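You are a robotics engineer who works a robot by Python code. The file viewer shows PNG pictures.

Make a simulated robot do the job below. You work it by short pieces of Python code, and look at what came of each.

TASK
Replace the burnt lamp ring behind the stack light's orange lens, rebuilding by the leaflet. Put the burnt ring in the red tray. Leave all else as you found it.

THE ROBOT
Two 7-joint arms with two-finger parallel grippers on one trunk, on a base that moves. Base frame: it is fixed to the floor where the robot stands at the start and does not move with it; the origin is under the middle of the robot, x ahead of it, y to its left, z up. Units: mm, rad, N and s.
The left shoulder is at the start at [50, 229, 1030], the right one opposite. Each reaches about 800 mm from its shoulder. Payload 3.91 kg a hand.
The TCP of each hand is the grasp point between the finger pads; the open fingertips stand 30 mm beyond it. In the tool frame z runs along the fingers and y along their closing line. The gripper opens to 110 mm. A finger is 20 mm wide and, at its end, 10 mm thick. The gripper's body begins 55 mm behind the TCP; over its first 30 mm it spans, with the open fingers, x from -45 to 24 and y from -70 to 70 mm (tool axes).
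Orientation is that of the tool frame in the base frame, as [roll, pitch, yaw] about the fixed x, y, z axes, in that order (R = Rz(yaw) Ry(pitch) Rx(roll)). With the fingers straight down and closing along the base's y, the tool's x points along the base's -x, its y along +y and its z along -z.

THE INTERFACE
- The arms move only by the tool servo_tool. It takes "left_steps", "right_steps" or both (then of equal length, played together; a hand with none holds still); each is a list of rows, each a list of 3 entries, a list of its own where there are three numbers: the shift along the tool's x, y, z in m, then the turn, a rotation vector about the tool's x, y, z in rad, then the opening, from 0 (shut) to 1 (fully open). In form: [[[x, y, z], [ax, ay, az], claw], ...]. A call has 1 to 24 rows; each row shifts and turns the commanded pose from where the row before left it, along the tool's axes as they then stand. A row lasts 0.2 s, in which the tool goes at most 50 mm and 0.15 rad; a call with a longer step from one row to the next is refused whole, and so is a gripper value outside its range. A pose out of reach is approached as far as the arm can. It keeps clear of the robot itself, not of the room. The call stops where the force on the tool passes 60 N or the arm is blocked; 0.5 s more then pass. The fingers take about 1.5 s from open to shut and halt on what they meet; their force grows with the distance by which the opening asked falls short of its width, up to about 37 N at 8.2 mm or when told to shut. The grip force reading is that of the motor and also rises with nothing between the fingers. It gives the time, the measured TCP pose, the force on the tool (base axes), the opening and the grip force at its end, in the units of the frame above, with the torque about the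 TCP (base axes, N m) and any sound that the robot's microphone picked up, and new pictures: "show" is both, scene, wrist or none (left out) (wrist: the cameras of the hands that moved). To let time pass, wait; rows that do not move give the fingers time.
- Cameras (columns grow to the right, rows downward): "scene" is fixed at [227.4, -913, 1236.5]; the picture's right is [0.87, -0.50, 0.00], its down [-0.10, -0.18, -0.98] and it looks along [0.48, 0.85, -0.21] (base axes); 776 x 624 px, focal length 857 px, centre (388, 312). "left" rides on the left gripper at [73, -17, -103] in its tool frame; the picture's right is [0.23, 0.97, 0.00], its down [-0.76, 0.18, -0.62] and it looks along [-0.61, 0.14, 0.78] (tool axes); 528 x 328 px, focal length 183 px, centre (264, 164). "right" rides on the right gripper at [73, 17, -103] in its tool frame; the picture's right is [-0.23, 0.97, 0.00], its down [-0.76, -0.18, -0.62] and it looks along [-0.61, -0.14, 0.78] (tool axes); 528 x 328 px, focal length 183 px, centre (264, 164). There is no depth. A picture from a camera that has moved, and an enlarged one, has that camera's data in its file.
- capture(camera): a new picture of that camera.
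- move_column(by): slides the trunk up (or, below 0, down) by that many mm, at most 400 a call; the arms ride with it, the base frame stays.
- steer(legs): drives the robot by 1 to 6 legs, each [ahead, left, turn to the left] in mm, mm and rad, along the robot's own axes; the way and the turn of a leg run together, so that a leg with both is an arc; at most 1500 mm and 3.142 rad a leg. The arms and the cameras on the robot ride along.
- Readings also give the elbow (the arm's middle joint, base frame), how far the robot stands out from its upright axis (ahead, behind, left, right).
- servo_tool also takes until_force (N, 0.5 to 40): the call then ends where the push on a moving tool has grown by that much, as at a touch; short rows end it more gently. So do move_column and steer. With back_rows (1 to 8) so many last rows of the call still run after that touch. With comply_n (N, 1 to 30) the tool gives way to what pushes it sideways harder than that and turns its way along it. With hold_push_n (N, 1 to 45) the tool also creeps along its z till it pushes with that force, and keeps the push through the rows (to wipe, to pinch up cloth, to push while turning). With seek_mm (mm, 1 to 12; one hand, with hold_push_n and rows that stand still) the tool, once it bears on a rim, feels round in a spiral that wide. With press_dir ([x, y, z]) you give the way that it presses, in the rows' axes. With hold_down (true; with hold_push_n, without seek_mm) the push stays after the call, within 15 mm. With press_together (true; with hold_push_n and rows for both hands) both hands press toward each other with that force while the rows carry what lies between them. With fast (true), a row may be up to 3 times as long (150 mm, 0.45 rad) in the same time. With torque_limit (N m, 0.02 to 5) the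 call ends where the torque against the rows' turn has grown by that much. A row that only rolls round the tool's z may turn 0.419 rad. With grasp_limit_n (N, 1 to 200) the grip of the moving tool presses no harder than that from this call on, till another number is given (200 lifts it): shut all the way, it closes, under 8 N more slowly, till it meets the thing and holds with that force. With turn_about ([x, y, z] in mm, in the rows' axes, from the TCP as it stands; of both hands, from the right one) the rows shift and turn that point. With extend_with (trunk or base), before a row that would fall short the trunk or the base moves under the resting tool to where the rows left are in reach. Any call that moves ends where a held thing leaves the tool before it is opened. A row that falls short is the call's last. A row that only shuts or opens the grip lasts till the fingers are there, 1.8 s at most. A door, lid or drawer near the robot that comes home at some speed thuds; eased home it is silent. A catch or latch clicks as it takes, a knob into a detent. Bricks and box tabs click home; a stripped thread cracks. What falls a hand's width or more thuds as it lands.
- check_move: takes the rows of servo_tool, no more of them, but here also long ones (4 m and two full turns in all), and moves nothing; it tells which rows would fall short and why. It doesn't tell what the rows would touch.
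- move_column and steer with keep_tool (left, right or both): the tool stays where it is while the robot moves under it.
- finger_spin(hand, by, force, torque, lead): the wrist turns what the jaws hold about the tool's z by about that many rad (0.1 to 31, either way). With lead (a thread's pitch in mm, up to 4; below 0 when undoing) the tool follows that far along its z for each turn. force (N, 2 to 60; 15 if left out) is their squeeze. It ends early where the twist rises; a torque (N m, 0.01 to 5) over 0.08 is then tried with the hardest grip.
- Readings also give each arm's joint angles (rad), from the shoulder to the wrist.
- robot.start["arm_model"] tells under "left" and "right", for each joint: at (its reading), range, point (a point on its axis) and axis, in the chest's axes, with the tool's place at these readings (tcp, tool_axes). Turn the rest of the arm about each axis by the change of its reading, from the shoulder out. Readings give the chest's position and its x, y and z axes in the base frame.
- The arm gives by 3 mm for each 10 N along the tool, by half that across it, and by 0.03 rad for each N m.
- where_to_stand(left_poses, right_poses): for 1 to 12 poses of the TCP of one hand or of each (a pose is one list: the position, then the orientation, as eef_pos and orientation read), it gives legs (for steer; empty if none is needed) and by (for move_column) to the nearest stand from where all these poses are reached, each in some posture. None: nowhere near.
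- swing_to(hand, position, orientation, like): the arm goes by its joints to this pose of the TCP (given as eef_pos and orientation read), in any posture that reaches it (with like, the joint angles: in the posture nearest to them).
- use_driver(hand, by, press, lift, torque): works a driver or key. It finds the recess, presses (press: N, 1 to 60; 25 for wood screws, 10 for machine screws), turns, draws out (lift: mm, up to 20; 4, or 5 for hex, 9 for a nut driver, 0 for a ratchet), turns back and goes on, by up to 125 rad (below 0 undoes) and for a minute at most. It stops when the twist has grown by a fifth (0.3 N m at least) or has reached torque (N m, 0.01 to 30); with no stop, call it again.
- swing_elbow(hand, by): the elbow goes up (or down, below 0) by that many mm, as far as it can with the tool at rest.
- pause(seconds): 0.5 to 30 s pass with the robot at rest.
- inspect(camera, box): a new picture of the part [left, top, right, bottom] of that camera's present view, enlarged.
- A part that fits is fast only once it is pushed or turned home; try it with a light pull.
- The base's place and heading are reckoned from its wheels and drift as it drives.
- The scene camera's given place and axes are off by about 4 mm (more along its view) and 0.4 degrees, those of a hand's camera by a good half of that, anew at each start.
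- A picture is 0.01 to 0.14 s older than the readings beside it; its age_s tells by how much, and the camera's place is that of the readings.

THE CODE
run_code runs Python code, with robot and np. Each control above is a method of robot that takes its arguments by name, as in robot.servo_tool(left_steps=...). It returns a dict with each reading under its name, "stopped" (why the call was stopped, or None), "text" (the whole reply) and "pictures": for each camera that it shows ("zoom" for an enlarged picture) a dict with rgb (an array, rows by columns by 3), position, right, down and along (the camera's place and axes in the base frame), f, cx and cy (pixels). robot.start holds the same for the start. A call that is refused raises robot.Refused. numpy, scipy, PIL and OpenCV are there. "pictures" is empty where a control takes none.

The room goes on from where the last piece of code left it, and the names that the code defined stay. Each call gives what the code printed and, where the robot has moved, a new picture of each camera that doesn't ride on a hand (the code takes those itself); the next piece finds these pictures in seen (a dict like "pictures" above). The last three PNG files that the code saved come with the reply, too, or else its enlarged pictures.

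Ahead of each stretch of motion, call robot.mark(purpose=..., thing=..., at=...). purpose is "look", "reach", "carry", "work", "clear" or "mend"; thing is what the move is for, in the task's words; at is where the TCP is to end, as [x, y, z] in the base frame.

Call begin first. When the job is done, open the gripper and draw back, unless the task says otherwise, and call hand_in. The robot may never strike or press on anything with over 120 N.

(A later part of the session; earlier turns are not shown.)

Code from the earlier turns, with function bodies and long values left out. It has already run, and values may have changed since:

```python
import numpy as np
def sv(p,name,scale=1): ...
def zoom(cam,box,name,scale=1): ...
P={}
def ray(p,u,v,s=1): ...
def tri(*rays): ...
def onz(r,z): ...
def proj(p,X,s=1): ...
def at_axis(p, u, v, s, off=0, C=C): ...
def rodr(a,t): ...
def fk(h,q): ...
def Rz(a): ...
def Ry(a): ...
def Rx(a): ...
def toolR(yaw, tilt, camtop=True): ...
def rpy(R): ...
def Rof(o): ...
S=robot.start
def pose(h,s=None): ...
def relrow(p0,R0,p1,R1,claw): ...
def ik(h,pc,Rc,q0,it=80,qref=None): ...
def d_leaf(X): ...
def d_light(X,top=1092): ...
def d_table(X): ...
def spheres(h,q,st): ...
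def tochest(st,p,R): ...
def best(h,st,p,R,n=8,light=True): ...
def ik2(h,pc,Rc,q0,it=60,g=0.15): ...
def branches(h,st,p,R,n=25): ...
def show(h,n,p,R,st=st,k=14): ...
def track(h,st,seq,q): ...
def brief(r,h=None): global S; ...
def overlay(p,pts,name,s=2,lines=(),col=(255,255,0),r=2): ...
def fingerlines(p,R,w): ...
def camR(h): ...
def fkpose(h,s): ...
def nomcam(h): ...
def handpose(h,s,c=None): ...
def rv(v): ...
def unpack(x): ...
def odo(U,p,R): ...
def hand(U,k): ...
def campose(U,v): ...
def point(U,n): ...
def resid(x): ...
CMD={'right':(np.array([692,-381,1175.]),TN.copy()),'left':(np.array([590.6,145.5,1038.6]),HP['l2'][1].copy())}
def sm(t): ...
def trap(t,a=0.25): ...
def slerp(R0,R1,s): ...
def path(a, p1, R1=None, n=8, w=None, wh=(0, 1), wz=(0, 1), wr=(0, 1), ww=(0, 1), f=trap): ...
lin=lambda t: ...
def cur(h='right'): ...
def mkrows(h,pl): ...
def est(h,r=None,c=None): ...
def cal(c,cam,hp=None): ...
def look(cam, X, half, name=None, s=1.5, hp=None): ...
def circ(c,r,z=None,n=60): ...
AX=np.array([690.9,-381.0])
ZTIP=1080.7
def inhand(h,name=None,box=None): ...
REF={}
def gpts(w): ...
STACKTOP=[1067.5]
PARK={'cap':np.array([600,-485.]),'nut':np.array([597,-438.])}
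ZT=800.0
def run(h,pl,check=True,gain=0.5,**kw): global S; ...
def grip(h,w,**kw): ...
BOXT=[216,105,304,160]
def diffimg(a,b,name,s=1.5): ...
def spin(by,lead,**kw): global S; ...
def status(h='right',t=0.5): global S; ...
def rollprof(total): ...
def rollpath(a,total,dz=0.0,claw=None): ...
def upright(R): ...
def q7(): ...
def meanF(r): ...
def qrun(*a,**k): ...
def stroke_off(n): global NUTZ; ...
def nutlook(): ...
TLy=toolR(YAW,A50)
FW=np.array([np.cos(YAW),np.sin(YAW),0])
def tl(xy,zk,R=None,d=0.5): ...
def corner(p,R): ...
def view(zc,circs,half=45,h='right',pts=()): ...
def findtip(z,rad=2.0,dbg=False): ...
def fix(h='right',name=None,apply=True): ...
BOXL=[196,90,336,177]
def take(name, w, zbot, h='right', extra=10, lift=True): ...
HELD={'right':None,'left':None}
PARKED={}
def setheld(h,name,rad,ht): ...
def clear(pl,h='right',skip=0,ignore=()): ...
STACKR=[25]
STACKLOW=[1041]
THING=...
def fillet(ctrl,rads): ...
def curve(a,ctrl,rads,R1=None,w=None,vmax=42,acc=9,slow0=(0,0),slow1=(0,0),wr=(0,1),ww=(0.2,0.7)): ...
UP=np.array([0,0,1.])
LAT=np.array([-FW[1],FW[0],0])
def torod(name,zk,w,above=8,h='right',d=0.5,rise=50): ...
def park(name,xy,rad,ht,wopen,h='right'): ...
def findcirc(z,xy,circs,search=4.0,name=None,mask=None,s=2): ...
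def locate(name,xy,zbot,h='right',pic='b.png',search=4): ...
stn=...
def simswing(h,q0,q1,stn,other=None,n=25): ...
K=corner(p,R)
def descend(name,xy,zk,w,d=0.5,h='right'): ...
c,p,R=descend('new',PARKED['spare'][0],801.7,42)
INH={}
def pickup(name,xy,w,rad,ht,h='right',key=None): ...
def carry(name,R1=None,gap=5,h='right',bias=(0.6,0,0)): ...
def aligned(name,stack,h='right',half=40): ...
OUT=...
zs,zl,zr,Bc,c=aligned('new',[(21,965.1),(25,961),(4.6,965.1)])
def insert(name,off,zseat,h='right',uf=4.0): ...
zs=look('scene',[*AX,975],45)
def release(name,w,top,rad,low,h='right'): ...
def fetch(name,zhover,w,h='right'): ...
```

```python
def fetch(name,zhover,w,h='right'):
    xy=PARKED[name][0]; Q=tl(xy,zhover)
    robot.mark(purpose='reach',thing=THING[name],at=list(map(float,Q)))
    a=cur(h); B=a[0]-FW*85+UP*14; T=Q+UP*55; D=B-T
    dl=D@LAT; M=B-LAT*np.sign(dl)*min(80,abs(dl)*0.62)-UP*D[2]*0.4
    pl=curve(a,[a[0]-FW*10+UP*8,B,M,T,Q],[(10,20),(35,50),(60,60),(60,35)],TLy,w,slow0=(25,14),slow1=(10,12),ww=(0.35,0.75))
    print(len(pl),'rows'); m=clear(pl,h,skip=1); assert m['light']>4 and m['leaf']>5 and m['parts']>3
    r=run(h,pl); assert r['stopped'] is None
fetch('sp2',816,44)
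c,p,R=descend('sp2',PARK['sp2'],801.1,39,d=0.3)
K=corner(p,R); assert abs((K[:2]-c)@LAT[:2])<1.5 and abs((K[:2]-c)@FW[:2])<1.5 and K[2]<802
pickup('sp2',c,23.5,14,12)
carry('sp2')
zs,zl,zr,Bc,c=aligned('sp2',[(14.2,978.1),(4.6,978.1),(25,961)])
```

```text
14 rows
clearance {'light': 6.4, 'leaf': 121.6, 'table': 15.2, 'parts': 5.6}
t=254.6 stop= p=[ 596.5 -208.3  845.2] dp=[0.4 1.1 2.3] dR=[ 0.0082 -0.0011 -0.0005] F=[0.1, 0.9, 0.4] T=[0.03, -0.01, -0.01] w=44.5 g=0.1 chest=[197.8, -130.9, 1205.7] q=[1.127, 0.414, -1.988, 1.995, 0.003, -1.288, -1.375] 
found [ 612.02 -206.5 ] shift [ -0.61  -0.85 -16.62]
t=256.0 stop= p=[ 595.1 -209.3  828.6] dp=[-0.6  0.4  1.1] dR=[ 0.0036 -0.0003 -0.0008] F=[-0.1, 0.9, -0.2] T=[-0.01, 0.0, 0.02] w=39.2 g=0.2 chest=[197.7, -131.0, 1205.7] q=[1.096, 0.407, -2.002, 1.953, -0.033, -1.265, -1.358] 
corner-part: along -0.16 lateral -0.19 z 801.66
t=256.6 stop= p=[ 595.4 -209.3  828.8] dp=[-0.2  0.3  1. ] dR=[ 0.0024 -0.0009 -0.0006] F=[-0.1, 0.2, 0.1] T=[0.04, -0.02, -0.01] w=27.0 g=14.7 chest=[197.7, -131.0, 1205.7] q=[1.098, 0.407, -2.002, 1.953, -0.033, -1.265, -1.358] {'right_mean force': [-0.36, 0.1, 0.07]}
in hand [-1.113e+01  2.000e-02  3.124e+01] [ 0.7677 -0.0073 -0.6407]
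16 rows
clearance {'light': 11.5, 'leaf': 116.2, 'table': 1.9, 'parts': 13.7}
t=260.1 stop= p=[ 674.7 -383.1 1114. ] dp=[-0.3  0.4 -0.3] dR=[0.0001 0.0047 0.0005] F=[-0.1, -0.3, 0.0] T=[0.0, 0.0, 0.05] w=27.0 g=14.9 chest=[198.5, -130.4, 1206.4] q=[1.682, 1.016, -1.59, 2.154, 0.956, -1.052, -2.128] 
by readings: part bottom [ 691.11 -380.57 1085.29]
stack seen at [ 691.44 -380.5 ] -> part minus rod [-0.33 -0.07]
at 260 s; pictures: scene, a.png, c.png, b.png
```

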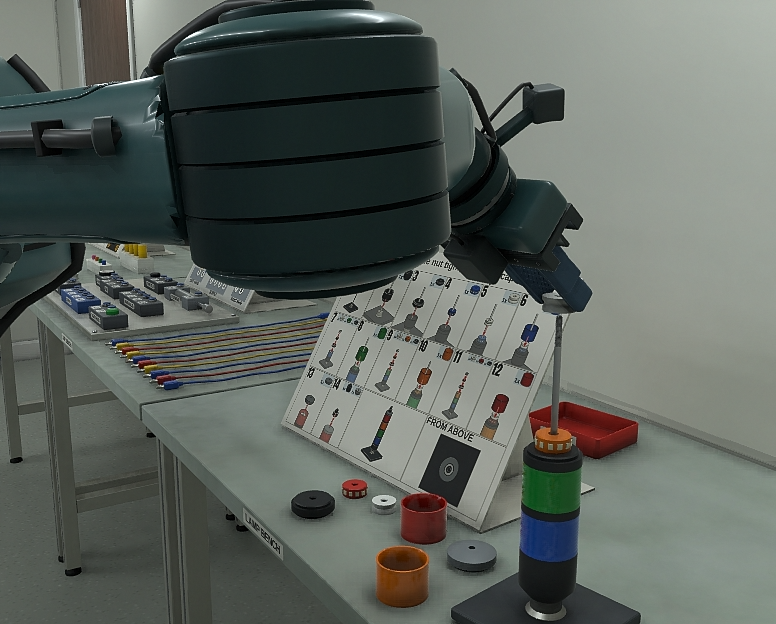

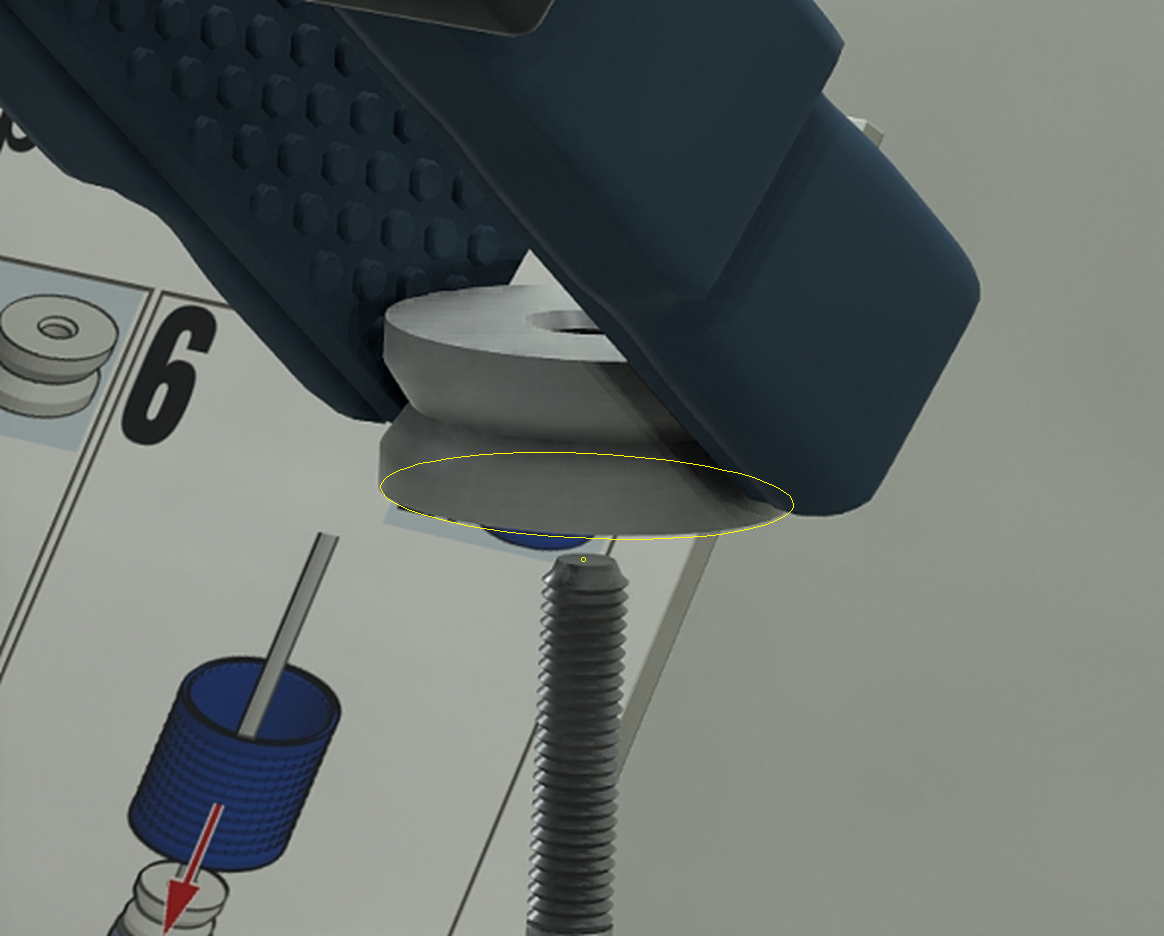

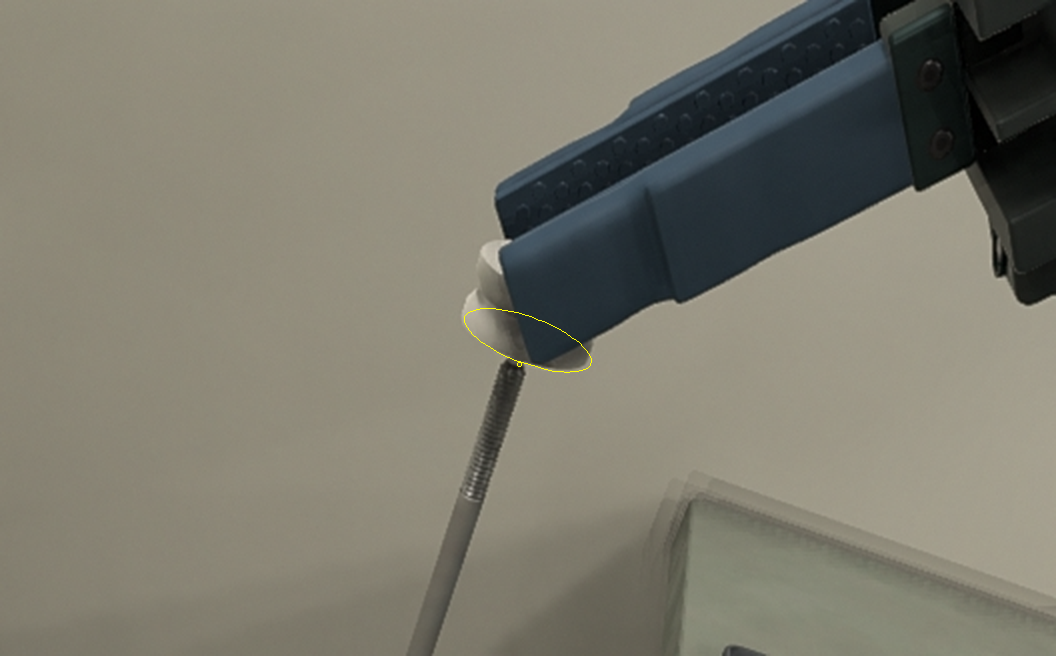

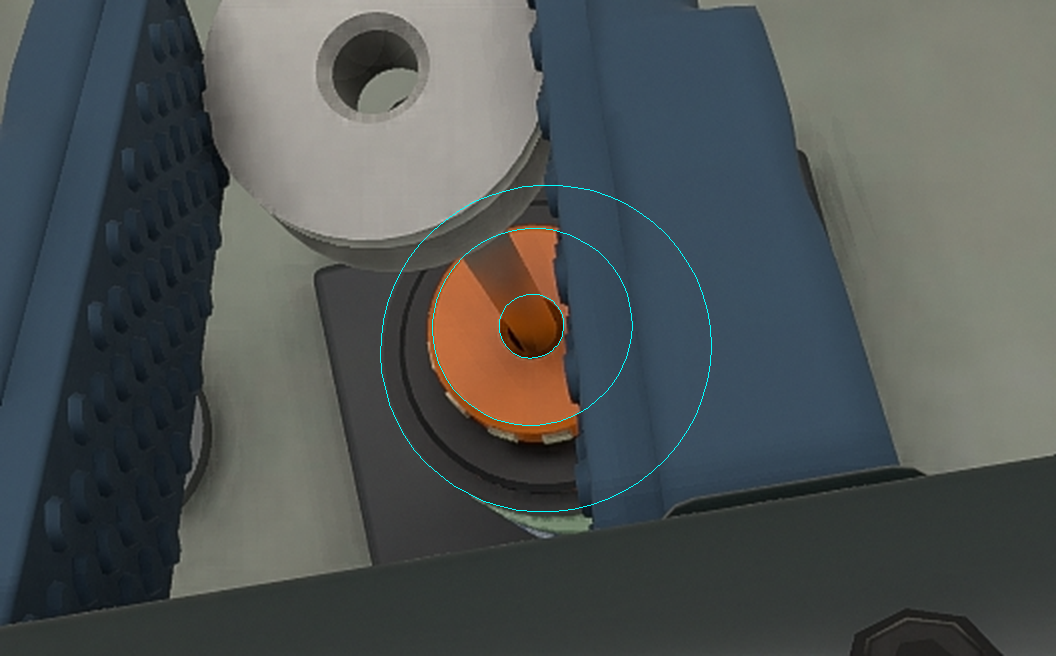

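```python
Bc=insert('sp2',(-0.4,0.2),978.1)
assert S['stopped'] and abs(Bc[2]-978.1)<1.2
release('sp2',46,990.1,15.8,965.1)
fetch('olens',838,68)
c,p,R=descend('olens',PARK['olens'],811,61)
K=corner(p,R); assert abs((K[:2]-c)@LAT[:2])<1.5 and abs((K[:2]-c)@FW[:2])<2
pickup('olens',c,45.5,25,36)
carry('olens')
zs,zl,zr,Bc,c=aligned('olens',[(14,990.1),(4.6,990.1),(25,961)])
p,R=fix(apply=False); print('by tip: part minus rod',((p+R@INH['olens']['B'])[:2]-AX).round(2))
```

```text
t=261.9 stop=stopped in row 6 (right hand): the force on the tool changed by as much as was asked; the  p=[ 676.4 -382.6 1107.3] dp=[  1.2   0.9 104. ] dR=[ 0.0005  0.0005 -0.0004] F=[-0.1, 0.5, -0.7] T=[0.02, 0.01, -0.01] w=27.0 g=14.9 chest=[198.5, -130.4, 1206.4] q=[1.665, 1.014, -1.595, 2.152, 0.932, -1.042, -2.119] 
part bottom [ 692.9  -380.08 1078.7 ] seat 978.1
Traceback (most recent call last):
  File "code72", line 3, in <module>
    assert S['stopped'] and abs(Bc[2]-978.1)<1.2
           ^^^^^^^^^^^^^^^^^^^^^^^^^^^^^^^^^^^^^
AssertionError
at 262 s; pictures: scene
```

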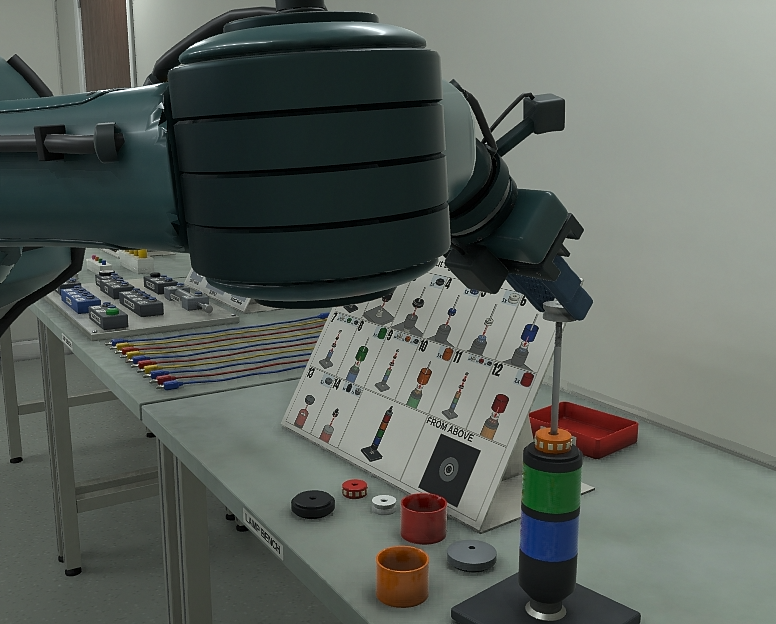

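```python
zs,zl,zr,Bc,c=aligned('sp2',[(14.2,978.1),(4.6,978.1),(25,961)])
z=inhand('right','c.png',BOXT)
```

```text
by readings: part bottom [ 692.9  -380.08 1078.7 ]
stack seen at [ 692.32 -379.82] -> part minus rod [ 0.58 -0.26]
at 262 s; pictures: a.png, b.png, c.png
```

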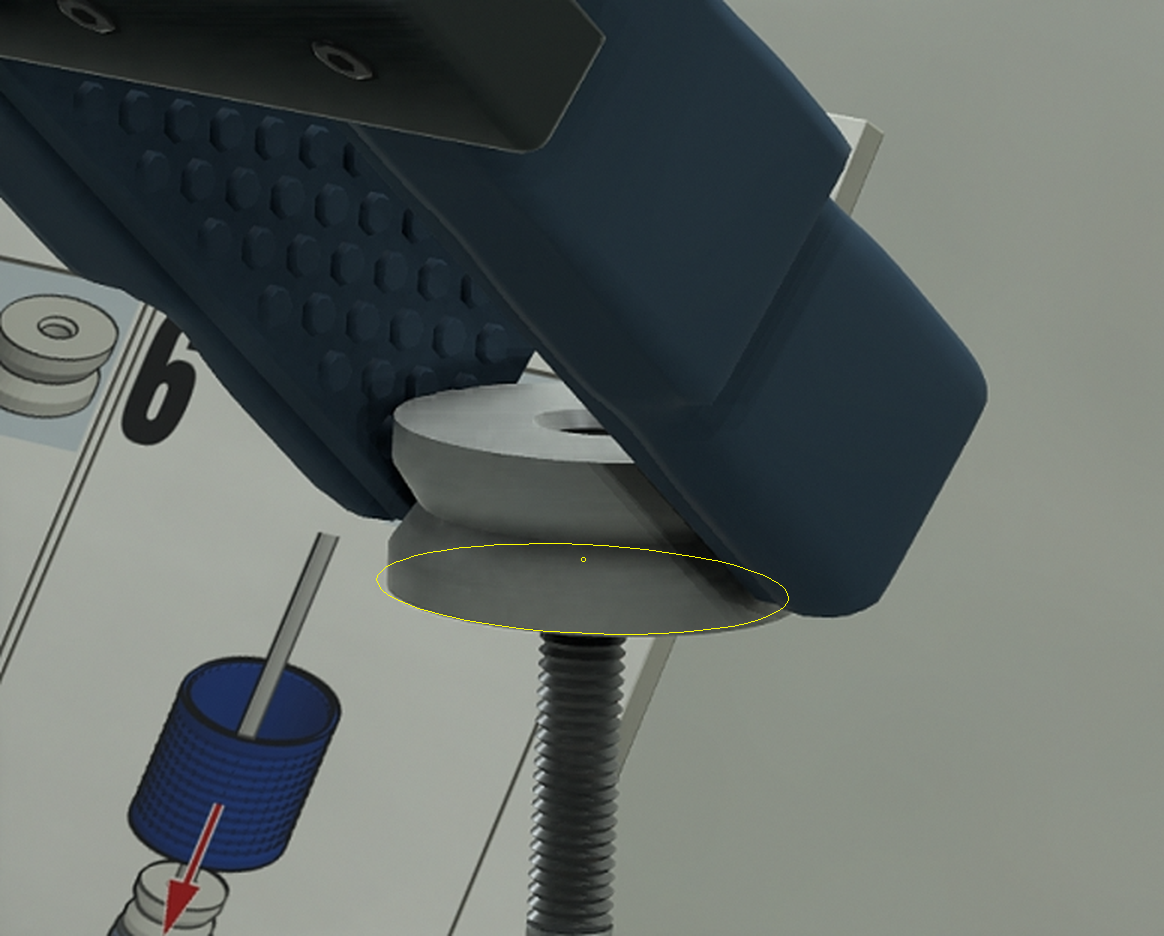

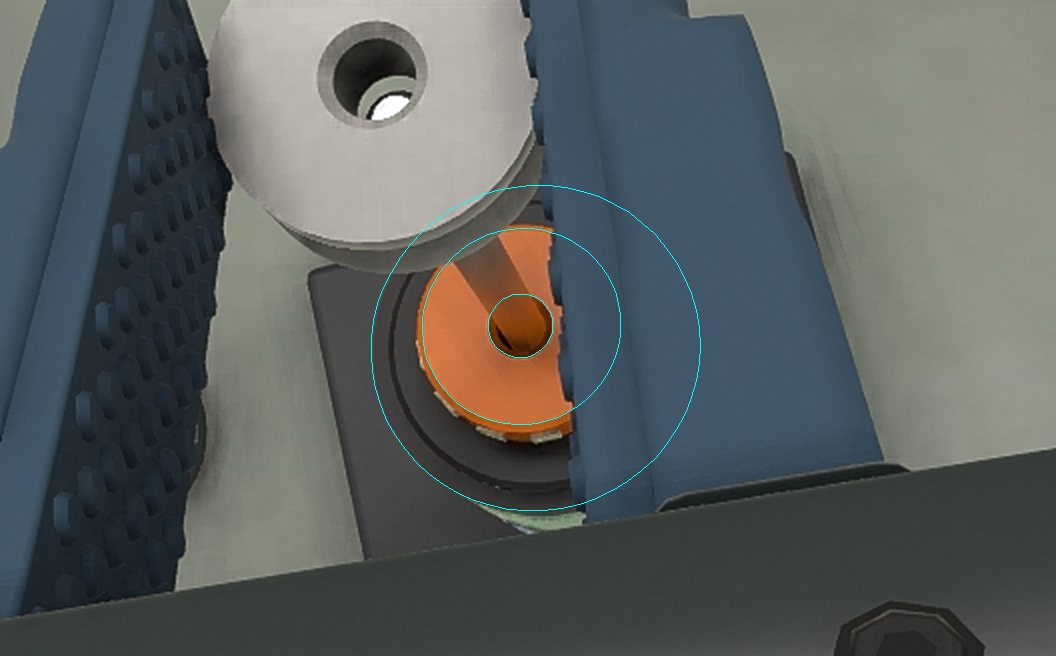

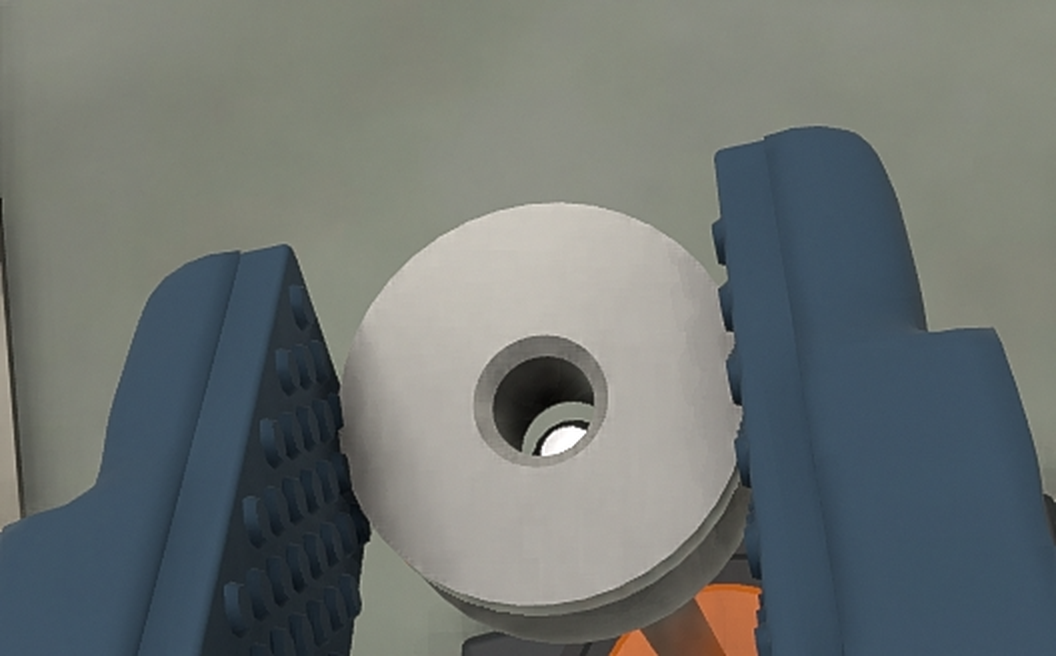

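```python
def insert(name,off,zseat,h='right',uf=5.0):
    p,R=est(h,S,P['last_'+h]); a=cur(h); zb=0.5*(p[2]+a[0][2])+(R@INH[name]['B'])[2]
    p0=a[0]-np.r_[off,0]; end=a[0][2]-(zb-zseat)
    robot.mark(purpose='carry',thing=THING[name],at=[float(p0[0]),float(p0[1]),float(end)])
    ztip=a[0][2]-(zb-ZTIP); z0=a[0][2]-(0.7 if zb>ZTIP+1 else 0)
    zs_=[z0]+list(np.linspace(z0,min(ztip-5,z0-4),5)[1:])
    n=int(np.clip((zs_[-1]-end-4)/5,1,12)); zs_+=list(np.linspace(zs_[-1],end+4,n+1)[1:])+list(np.linspace(end+4,end-3.5,7)[1:])
    r=run(h,[(np.r_[p0[:2],z],a[1],a[2]) for z in zs_],until_force=uf)
    p,R=est(h,S,P['last_'+h]); Bc=p+R@INH[name]['B']; print('part bottom',Bc.round(2),'seat',zseat)
    return Bc
Bc=insert('sp2',(0.65,-0.1),978.1)
assert S['stopped'] and abs(Bc[2]-978.1)<1.2
release('sp2',46,990.1,15.8,965.1)
fetch('olens',838,68)
c,p,R=descend('olens',PARK['olens'],811,61)
K=corner(p,R); assert abs((K[:2]-c)@LAT[:2])<1.5 and abs((K[:2]-c)@FW[:2])<2
pickup('olens',c,45.5,25,36)
carry('olens')
zs,zl,zr,Bc,c=aligned('olens',[(14,990.1),(4.6,990.1),(25,961)])
p,R=fix(apply=False); print('by tip: part minus rod',((p+R@INH['olens']['B'])[:2]-AX).round(2))
```

```text
t=268.4 stop=stopped in row 23 (right hand): the force on the tool changed by as much as was asked; the p=[ 675.3 -383.2 1007. ] dp=[-0.4 -0.7  3.8] dR=[ 0.0009 -0.0054 -0.0004] F=[0.0, 0.5, 0.7] T=[0.01, 0.0, -0.04] w=27.0 g=15.0 chest=[198.4, -130.4, 1206.3] q=[1.424, 1.0, -1.674, 2.124, 0.588, -0.92, -1.974] 
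part bottom [ 692.01 -380.64  978.49] seat 978.1
t=268.9 stop= p=[ 675.3 -383.2 1007. ] dp=[-0.  0. -0.] dR=[ 0.0005  0.0002 -0.0004] F=[-0.3, -0.7, -0.5] T=[0.02, 0.0, 0.0] w=46.0 g=0.0 chest=[198.4, -130.4, 1206.4] q=[1.424, 1.0, -1.674, 2.124, 0.588, -0.92, -1.972] {'right_mean force': [-0.25, 0.17, 0.22]}
13 rows
clearance {'light': 8.6, 'leaf': 143.1, 'table': 37.2, 'parts': 9.1}
t=271.9 stop= p=[ 592.2 -278.1  865.2] dp=[0.1 0.3 0.3] dR=[-0.0016  0.0015  0.002 ] F=[0.5, 0.8, -0.6] T=[0.0, 0.01, -0.01] w=68.2 g=0.1 chest=[198.4, -130.4, 1206.5] q=[1.033, 0.705, -1.831, 2.136, -0.033, -1.18, -1.567] 
found [ 607.82 -274.22] shift [ -0.25   1.48 -27.21]
t=273.3 stop= p=[ 591.7 -277.4  838. ] dp=[-0.2 -0.7  0.1] dR=[-0.0014 -0.0002  0.0012] F=[-0.7, 0.5, -0.6] T=[-0.02, -0.03, 0.01] w=61.0 g=0.1 chest=[198.4, -130.4, 1206.5] q=[0.983, 0.681, -1.847, 2.061, -0.098, -1.141, -1.538] 
corner-part: along 0.55 lateral -0.34 z 811.06
t=273.8 stop= p=[ 591.7 -277.4  838. ] dp=[-0.1 -0.4  0.1] dR=[-0.0011 -0.0002  0.0008] F=[-0.8, -0.4, 1.0] T=[-0.03, 0.03, 0.0] w=49.0 g=15.2 chest=[198.4, -130.4, 1206.5] q=[0.983, 0.681, -1.847, 2.061, -0.098, -1.141, -1.538] {'right_mean force': [-0.15, -0.35, 0.21]}
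in hand [-18.76  -0.05  36.73] [ 0.7655  0.0022 -0.6434]
15 rows
clearance {'light': 14.9, 'leaf': 125.6, 'table': 2.2, 'parts': 44.0}
t=277.1 stop= p=[ 675.6 -383.2 1122.6] dp=[-0.   0.3 -1.1] dR=[-0.0035  0.0016  0.0034] F=[-0.9, -0.2, -0.5] T=[0.02, 0.01, 0.02] w=49.0 g=14.4 chest=[197.6, -130.4, 1201.1] q=[1.532, 1.002, -1.37, 2.147, 0.972, -1.152, -2.21] 
by readings: part bottom [ 691.4  -380.79 1084.57]
stack seen at [ 691.68 -381.18] -> part minus rod [-0.28  0.39]
tip score 12.6 est err [-0.66  0.22  0.  ] hand [ 674.91 -382.95 1122.58] cmd [ 675.59 -383.31 1123.13]
by tip: part minus rod [-0.16  0.42]
at 277 s; pictures: scene, a.png, c.png, b.png
```

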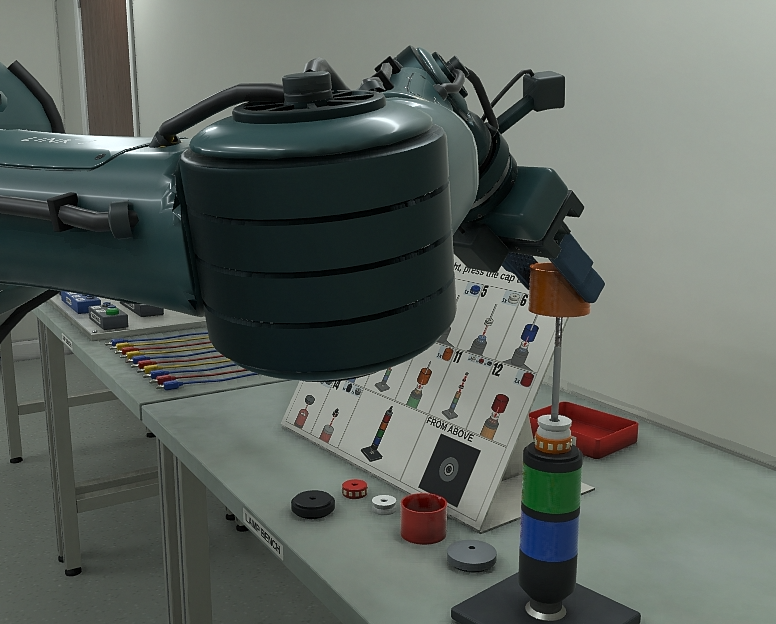

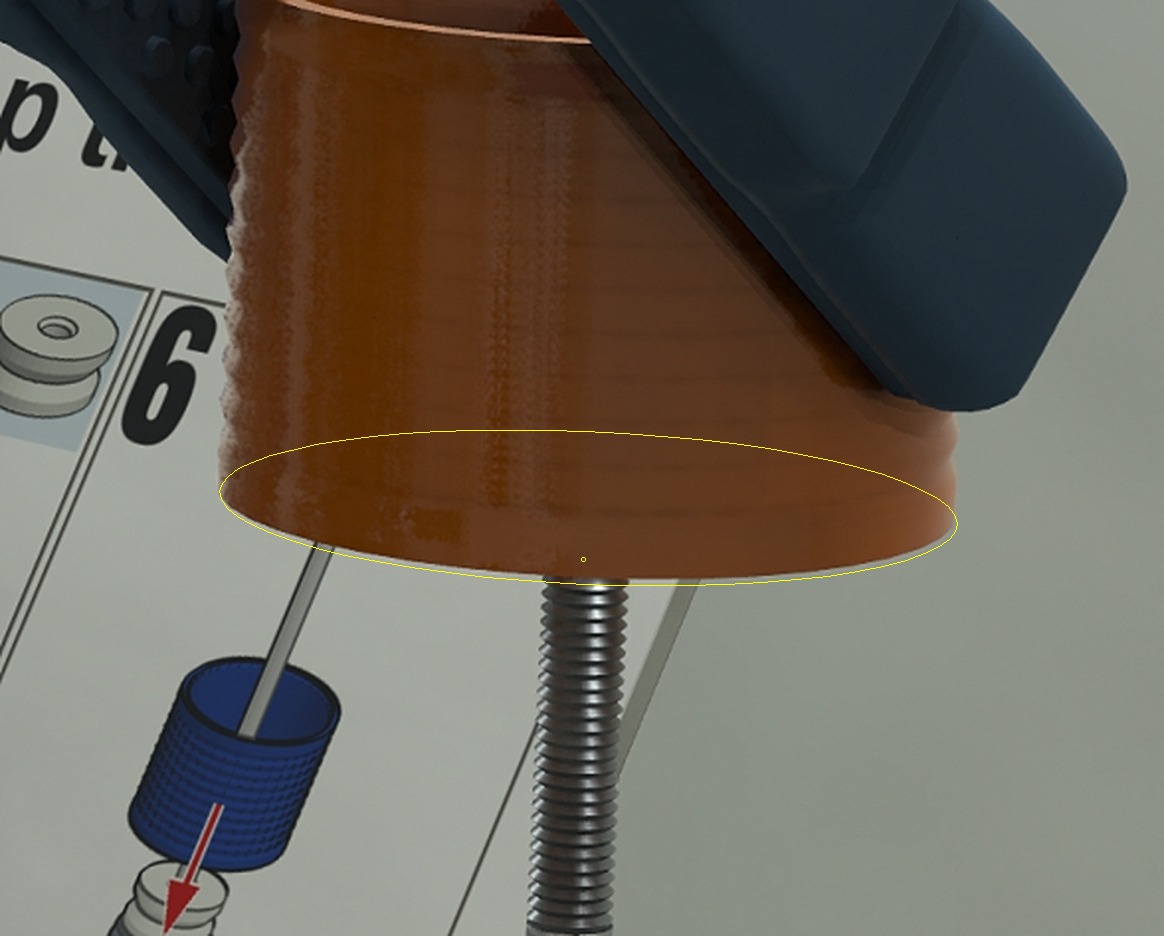

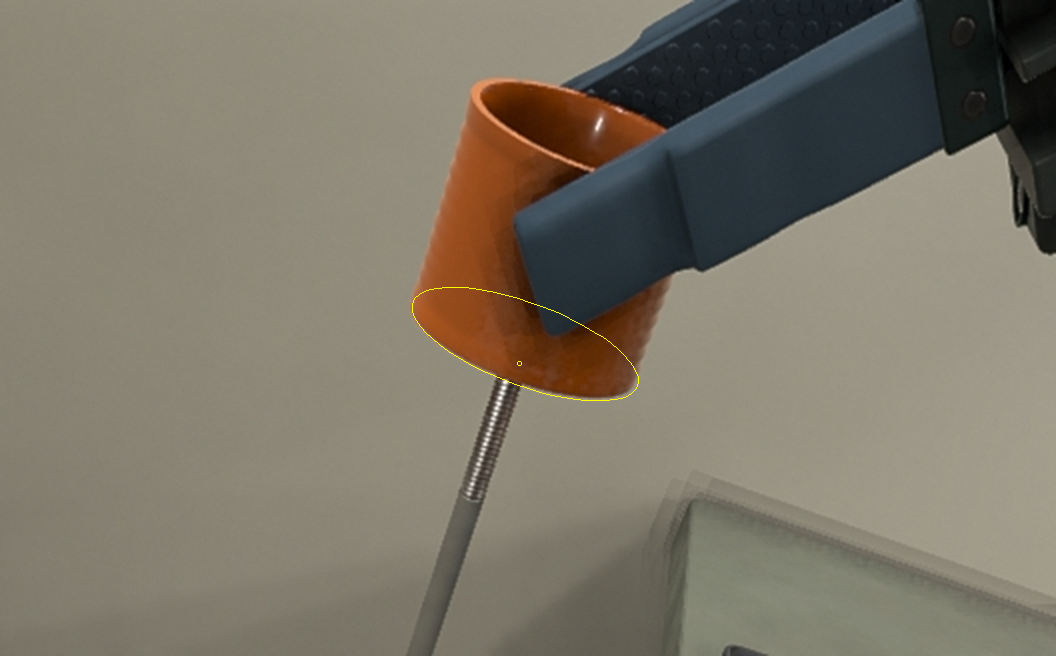

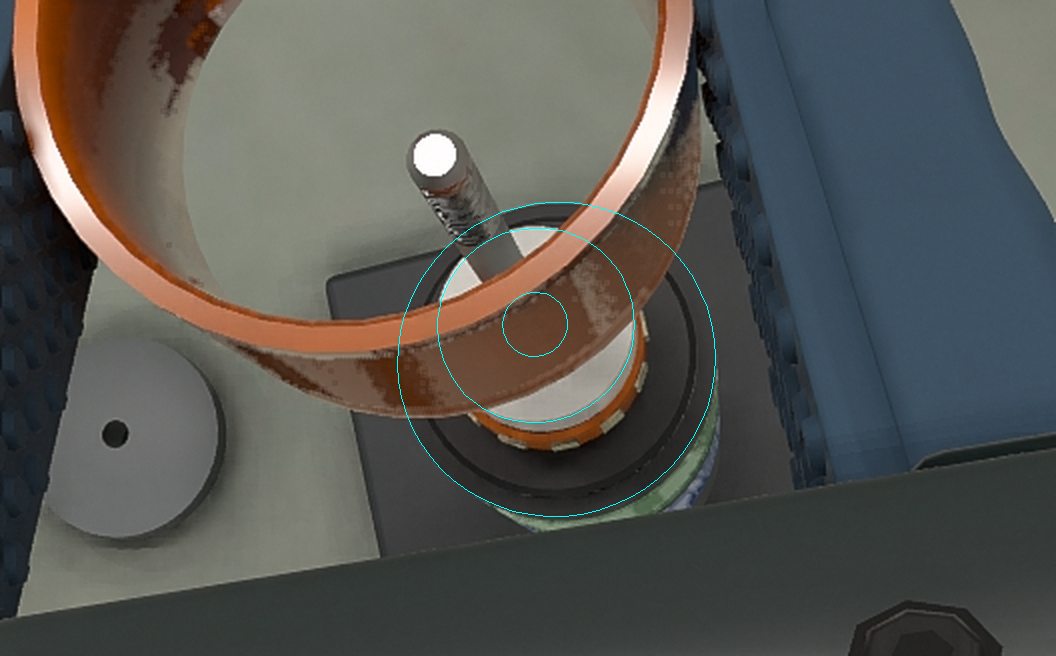

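```python
def lens_on(name,zseat,off):
    h='right'; p,R=est(h,S,P['last_'+h]); a=cur(h); zb=0.5*(p[2]+a[0][2])+(R@INH[name]['B'])[2]
    tgt=a[0]-np.r_[off,zb-zseat-7.5]
    robot.mark(purpose='carry',thing=THING[name],at=list(map(float,tgt-UP*7.5)))
    r=run(h,curve(a,[tgt],[],vmax=20,acc=5,slow1=(4,4)),gain=0.3)
    p,R=fix(apply=False); e=(p+R@INH[name]['B'])[:2]-AX; print('lens minus rod',e.round(2))
    assert np.linalg.norm(e)<2.5
    a=cur(h); p0=a[0]-np.r_[e*0.8,0]
    r=run(h,[(p0-UP*z,a[1],a[2]) for z in np.linspace(0.5,11.5,9)],until_force=4)
    p,R=est(h,S,P['last_'+h]); Bc=p+R@INH[name]['B']; print('part bottom',Bc.round(2),'seat',zseat)
    zs=look('scene',[*AX,zseat+8],50); overlay(zs,[],'a.png',1.5,[circ(AX,25,zseat)])
    zr=look('right',[*AX,zseat+25],55,'b.png',2)
    return Bc
Bc=lens_on('olens',961.0,(-0.1,0.3))
```

```text
t=279.6 stop= p=[ 675.6 -383.3 1007.2] dp=[-0.1  0.3  0.4] dR=[-0.0002  0.0003  0.0004] F=[-0.5, -0.3, -0.2] T=[0.03, 0.03, 0.01] w=49.0 g=14.2 chest=[197.0, -131.1, 1196.6] q=[1.316, 1.002, -1.515, 2.128, 0.628, -0.974, -2.065] 
tip score 6.3 est err [-0.46  0.2   0.  ] hand [ 675.13 -383.08 1007.21] cmd [ 675.66 -383.51 1006.91]
lens minus rod [0.08 0.33]
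t=282.0 stop=stopped in row 9 (right hand): the force on the tool changed by as much as was asked; the  p=[ 675.  -383.9  999.5] dp=[-0.6 -0.1  4. ] dR=[-0.0003 -0.0002  0.0011] F=[0.0, -0.2, -0.2] T=[0.03, -0.02, 0.0] w=49.0 g=14.9 chest=[196.9, -131.1, 1196.6] q=[1.297, 1.002, -1.52, 2.124, 0.604, -0.962, -2.056] 
part bottom [ 690.89 -381.44  961.46] seat 961.0
at 282 s; pictures: scene, a.png, b.png
```

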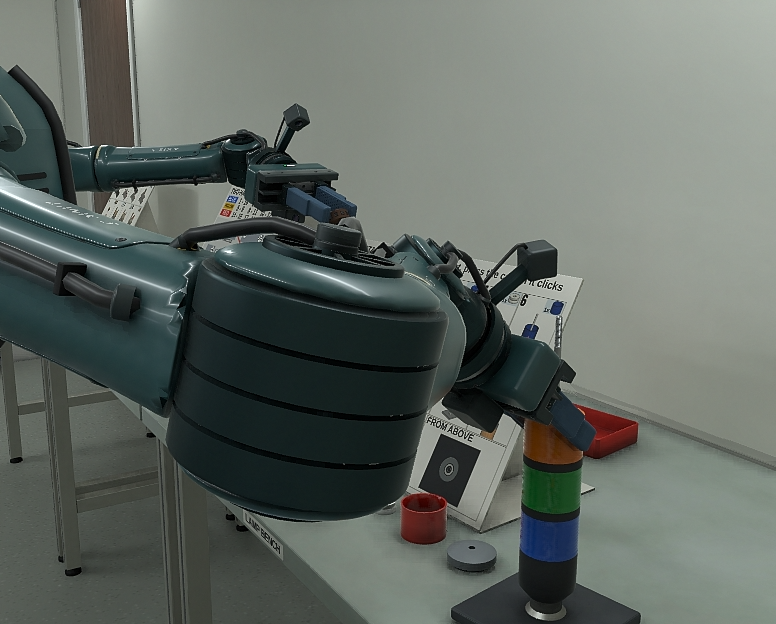

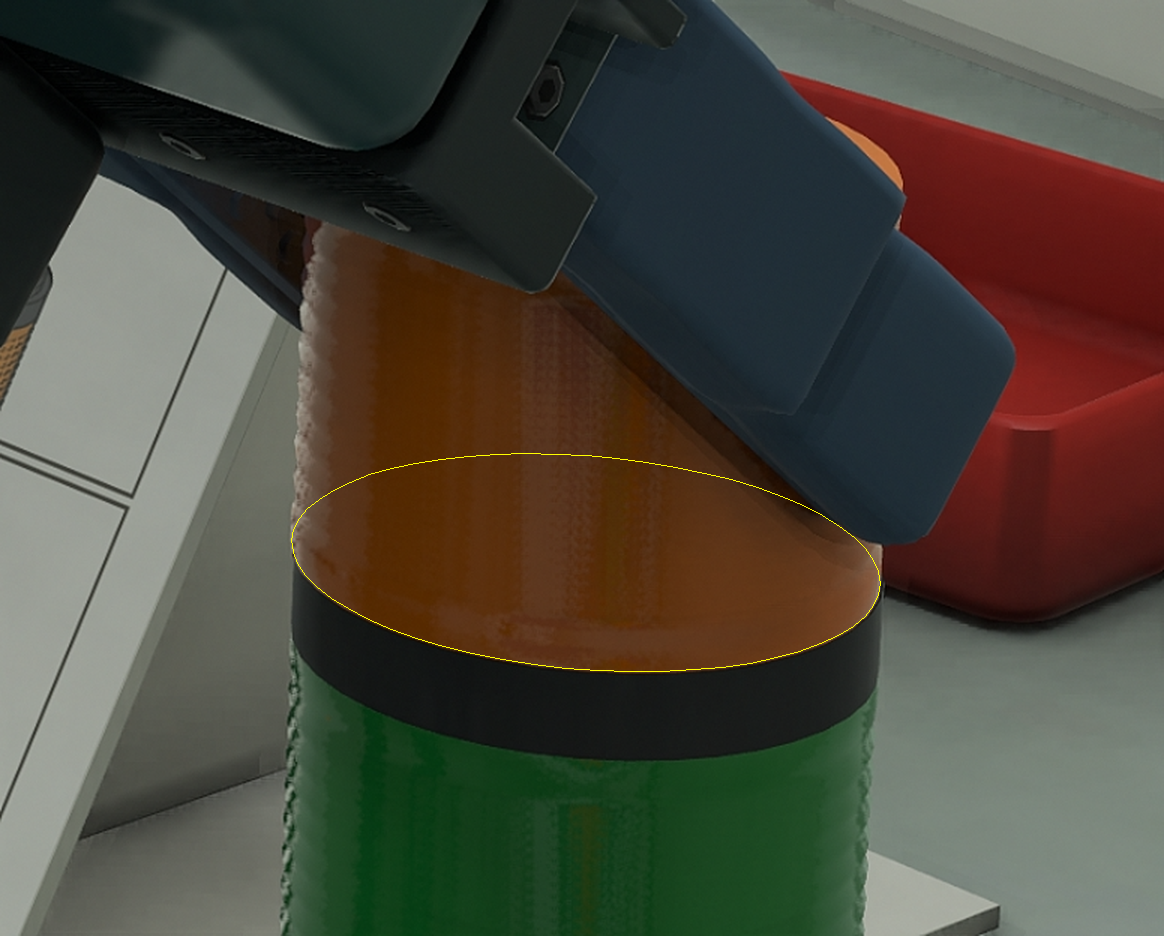

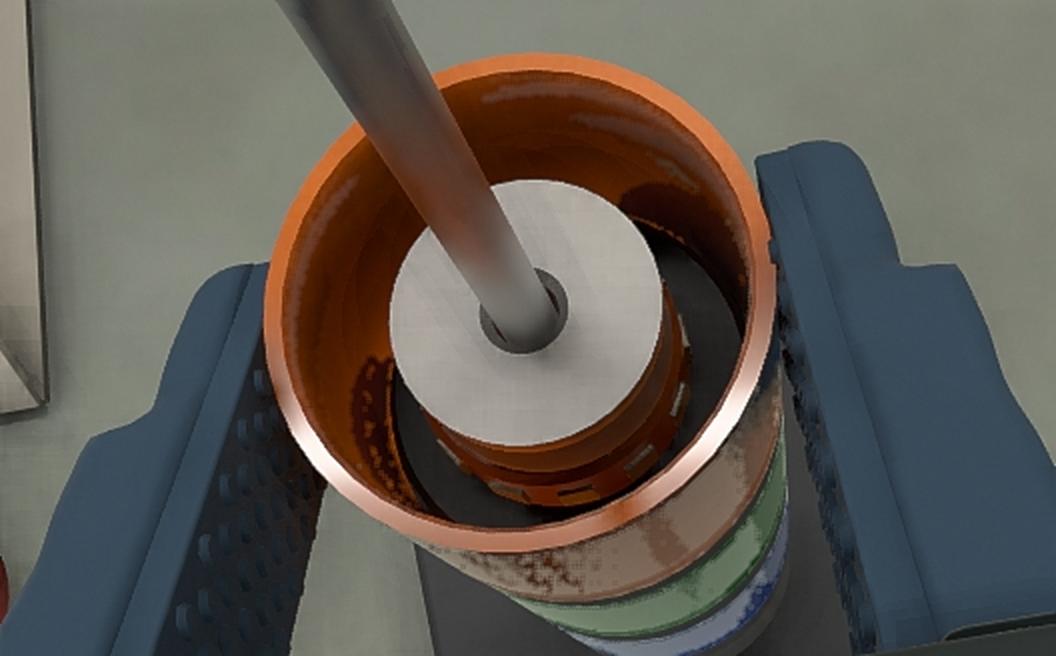

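```python
def simq(h,q,pts,R,st_):
    q=np.array(q,float); out=[]
    for a_,b_ in zip(pts[:-1],pts[1:]):
        n=int(np.linalg.norm(b_-a_)/12)+1
        for i in range(1,n+1): q,ok=ik(h,*tochest(st_,a_+(b_-a_)*i/n,R),q,10)
        out.append(q.copy())
    return out
a=cur(); xy=PARK['div']; Q=tl(xy,805); B=a[0]-FW*85+UP*14; T=Q+UP*70; D=B-T; dl=D@LAT; M=B-LAT*np.sign(dl)*min(80,abs(dl)*0.62)-UP*D[2]*0.4
top=tl(AX,1100); D=np.r_[(Q-top)[:2],0]; L=np.linalg.norm(D)
f=[a[0],B,M,T,Q]
for nm,cc in (('old',[Q+UP*100,top+D/L*115,top,a[0]]),('back',[Q+UP*70,M+UP*30,top-FW*70+LAT*25,top,a[0]]),('low',[Q+UP*60,B+LAT*40-UP*70,top-FW*80,top,a[0]])):
    o=simq('right',S['right_joint angles'],f+cc,TLy,stn); print(nm,o[3].round(2),o[-1].round(2))
```

```text
old [ 0.87  0.04 -1.78  1.67 -0.04 -1.4  -1.57] [ 0.96  0.96 -1.15  2.12  0.58 -1.05 -2.23]
back [ 0.87  0.04 -1.78  1.67 -0.04 -1.4  -1.57] [ 1.2   1.   -1.43  2.12  0.58 -0.97 -2.09]
low [ 0.87  0.04 -1.78  1.67 -0.04 -1.4  -1.57] [ 1.31  1.   -1.56  2.12  0.58 -0.94 -2.03]
at 282 s; pictures: none, as the robot has not moved
```

```python
def carry(name,R1=None,gap=4.5,h='right',bias=(0.6,0,0)):
    R1=TLy if R1 is None else R1
    tgt=np.r_[AX,ZTIP+gap]-R1@INH[name]['B']+bias
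    robot.mark(purpose='carry',thing=THING[name],at=list(map(float,tgt)))
    a=cur(h); top=tgt+UP*9; M=tgt-FW*90+LAT*45; M[2]=a[0][2]+125
    pl=curve(a,[a[0]+UP*55,M,top-FW*80,top,tgt],[(35,60),(60,70),(60,45),(22,7)],R1,slow0=(8,10),slow1=(14,8),wr=(0.15,0.8))
    pl+=[pl[-1]]*2
    print(len(pl),'rows'); m=clear(pl,h,skip=0); assert m['leaf']>5 and m['parts']>4 and m['light']>3
    r=run(h,pl); assert r['stopped'] is None
release('olens',66,997,25,997)
fetch('div',820,66)
c,p,R=descend('div',PARK['div'],805.0,60)
K=corner(p,R); assert abs((K[:2]-c)@LAT[:2])<1.5 and abs((K[:2]-c)@FW[:2])<1.5 and K[2]<806.2
pickup('div',c,44.5,25,16)
carry('div')
zs,zl,zr,Bc,c=aligned('div',[(14,990.1),(25,997),(23.2,997)])
```

```text
t=282.5 stop= p=[ 675.  -383.9  999.4] dp=[-0.  -0.  -0.1] dR=[ 0.      0.0001 -0.0007] F=[0.4, -0.8, -0.4] T=[-0.01, -0.02, 0.02] w=65.9 g=0.1 chest=[196.9, -131.1, 1196.6] q=[1.297, 1.002, -1.52, 2.124, 0.604, -0.962, -2.056] {'right_mean force': [0.23, -0.01, -0.03]}
17 rows
clearance {'light': 7.6, 'leaf': 105.3, 'table': 19.2, 'parts': 8.6}
t=286.3 stop= p=[595.3 -74.6 848.2] dp=[1.2 0.8 1.3] dR=[ 0.0045 -0.0029 -0.0003] F=[0.7, -0.5, 0.1] T=[0.02, -0.05, -0.01] w=65.9 g=0.1 chest=[198.5, -131.0, 1199.1] q=[0.906, 0.037, -1.761, 1.728, 0.0, -1.447, -1.574] 
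found [610.58 -72.86] shift [ -0.66  -0.79 -15.95]
t=287.2 stop= p=[595.  -75.5 832.2] dp=[1.  0.3 0.6] dR=[ 0.0022 -0.0013  0.0013] F=[-0.1, -1.1, 1.3] T=[-0.03, 0.0, -0.04] w=59.3 g=0.0 chest=[198.6, -131.0, 1199.1] q=[0.885, 0.038, -1.78, 1.691, -0.024, -1.414, -1.557] 
corner-part: along 0.78 lateral -0.31 z 805.32
t=288.0 stop= p=[594.8 -75.3 832.6] dp=[0.5 0.4 0.8] dR=[ 0.0014 -0.0014  0.0013] F=[0.6, -0.1, 0.3] T=[0.05, 0.01, 0.03] w=49.1 g=18.1 chest=[198.5, -131.0, 1199.1] q=[0.885, 0.038, -1.78, 1.693, -0.026, -1.414, -1.557] {'right_mean force': [0.13, 0.01, 0.3]}
in hand [-1.465e+01  2.000e-02  3.301e+01] [ 0.7685 -0.0038 -0.6398]
21 rows
clearance {'light': 13.4, 'leaf': 86.3, 'table': 2.2, 'parts': 25.1}
t=292.3 stop= p=[ 676.9 -383.1 1116.5] dp=[ 1.1  0.3 -1.1] dR=[-0.0013  0.0005  0.0018] F=[-0.6, 0.7, -0.9] T=[0.01, -0.01, -0.01] w=49.1 g=18.1 chest=[198.3, -131.8, 1197.1] q=[1.566, 1.004, -1.419, 2.143, 0.97, -1.126, -2.194] {'right_mean force': [0.12, -0.26, -0.53]}
by readings: part bottom [ 692.61 -380.71 1084.04]
stack seen at [ 691.68 -380.9 ] -> part minus rod [0.93 0.19]
at 292 s; pictures: scene, a.png, c.png, b.png
```

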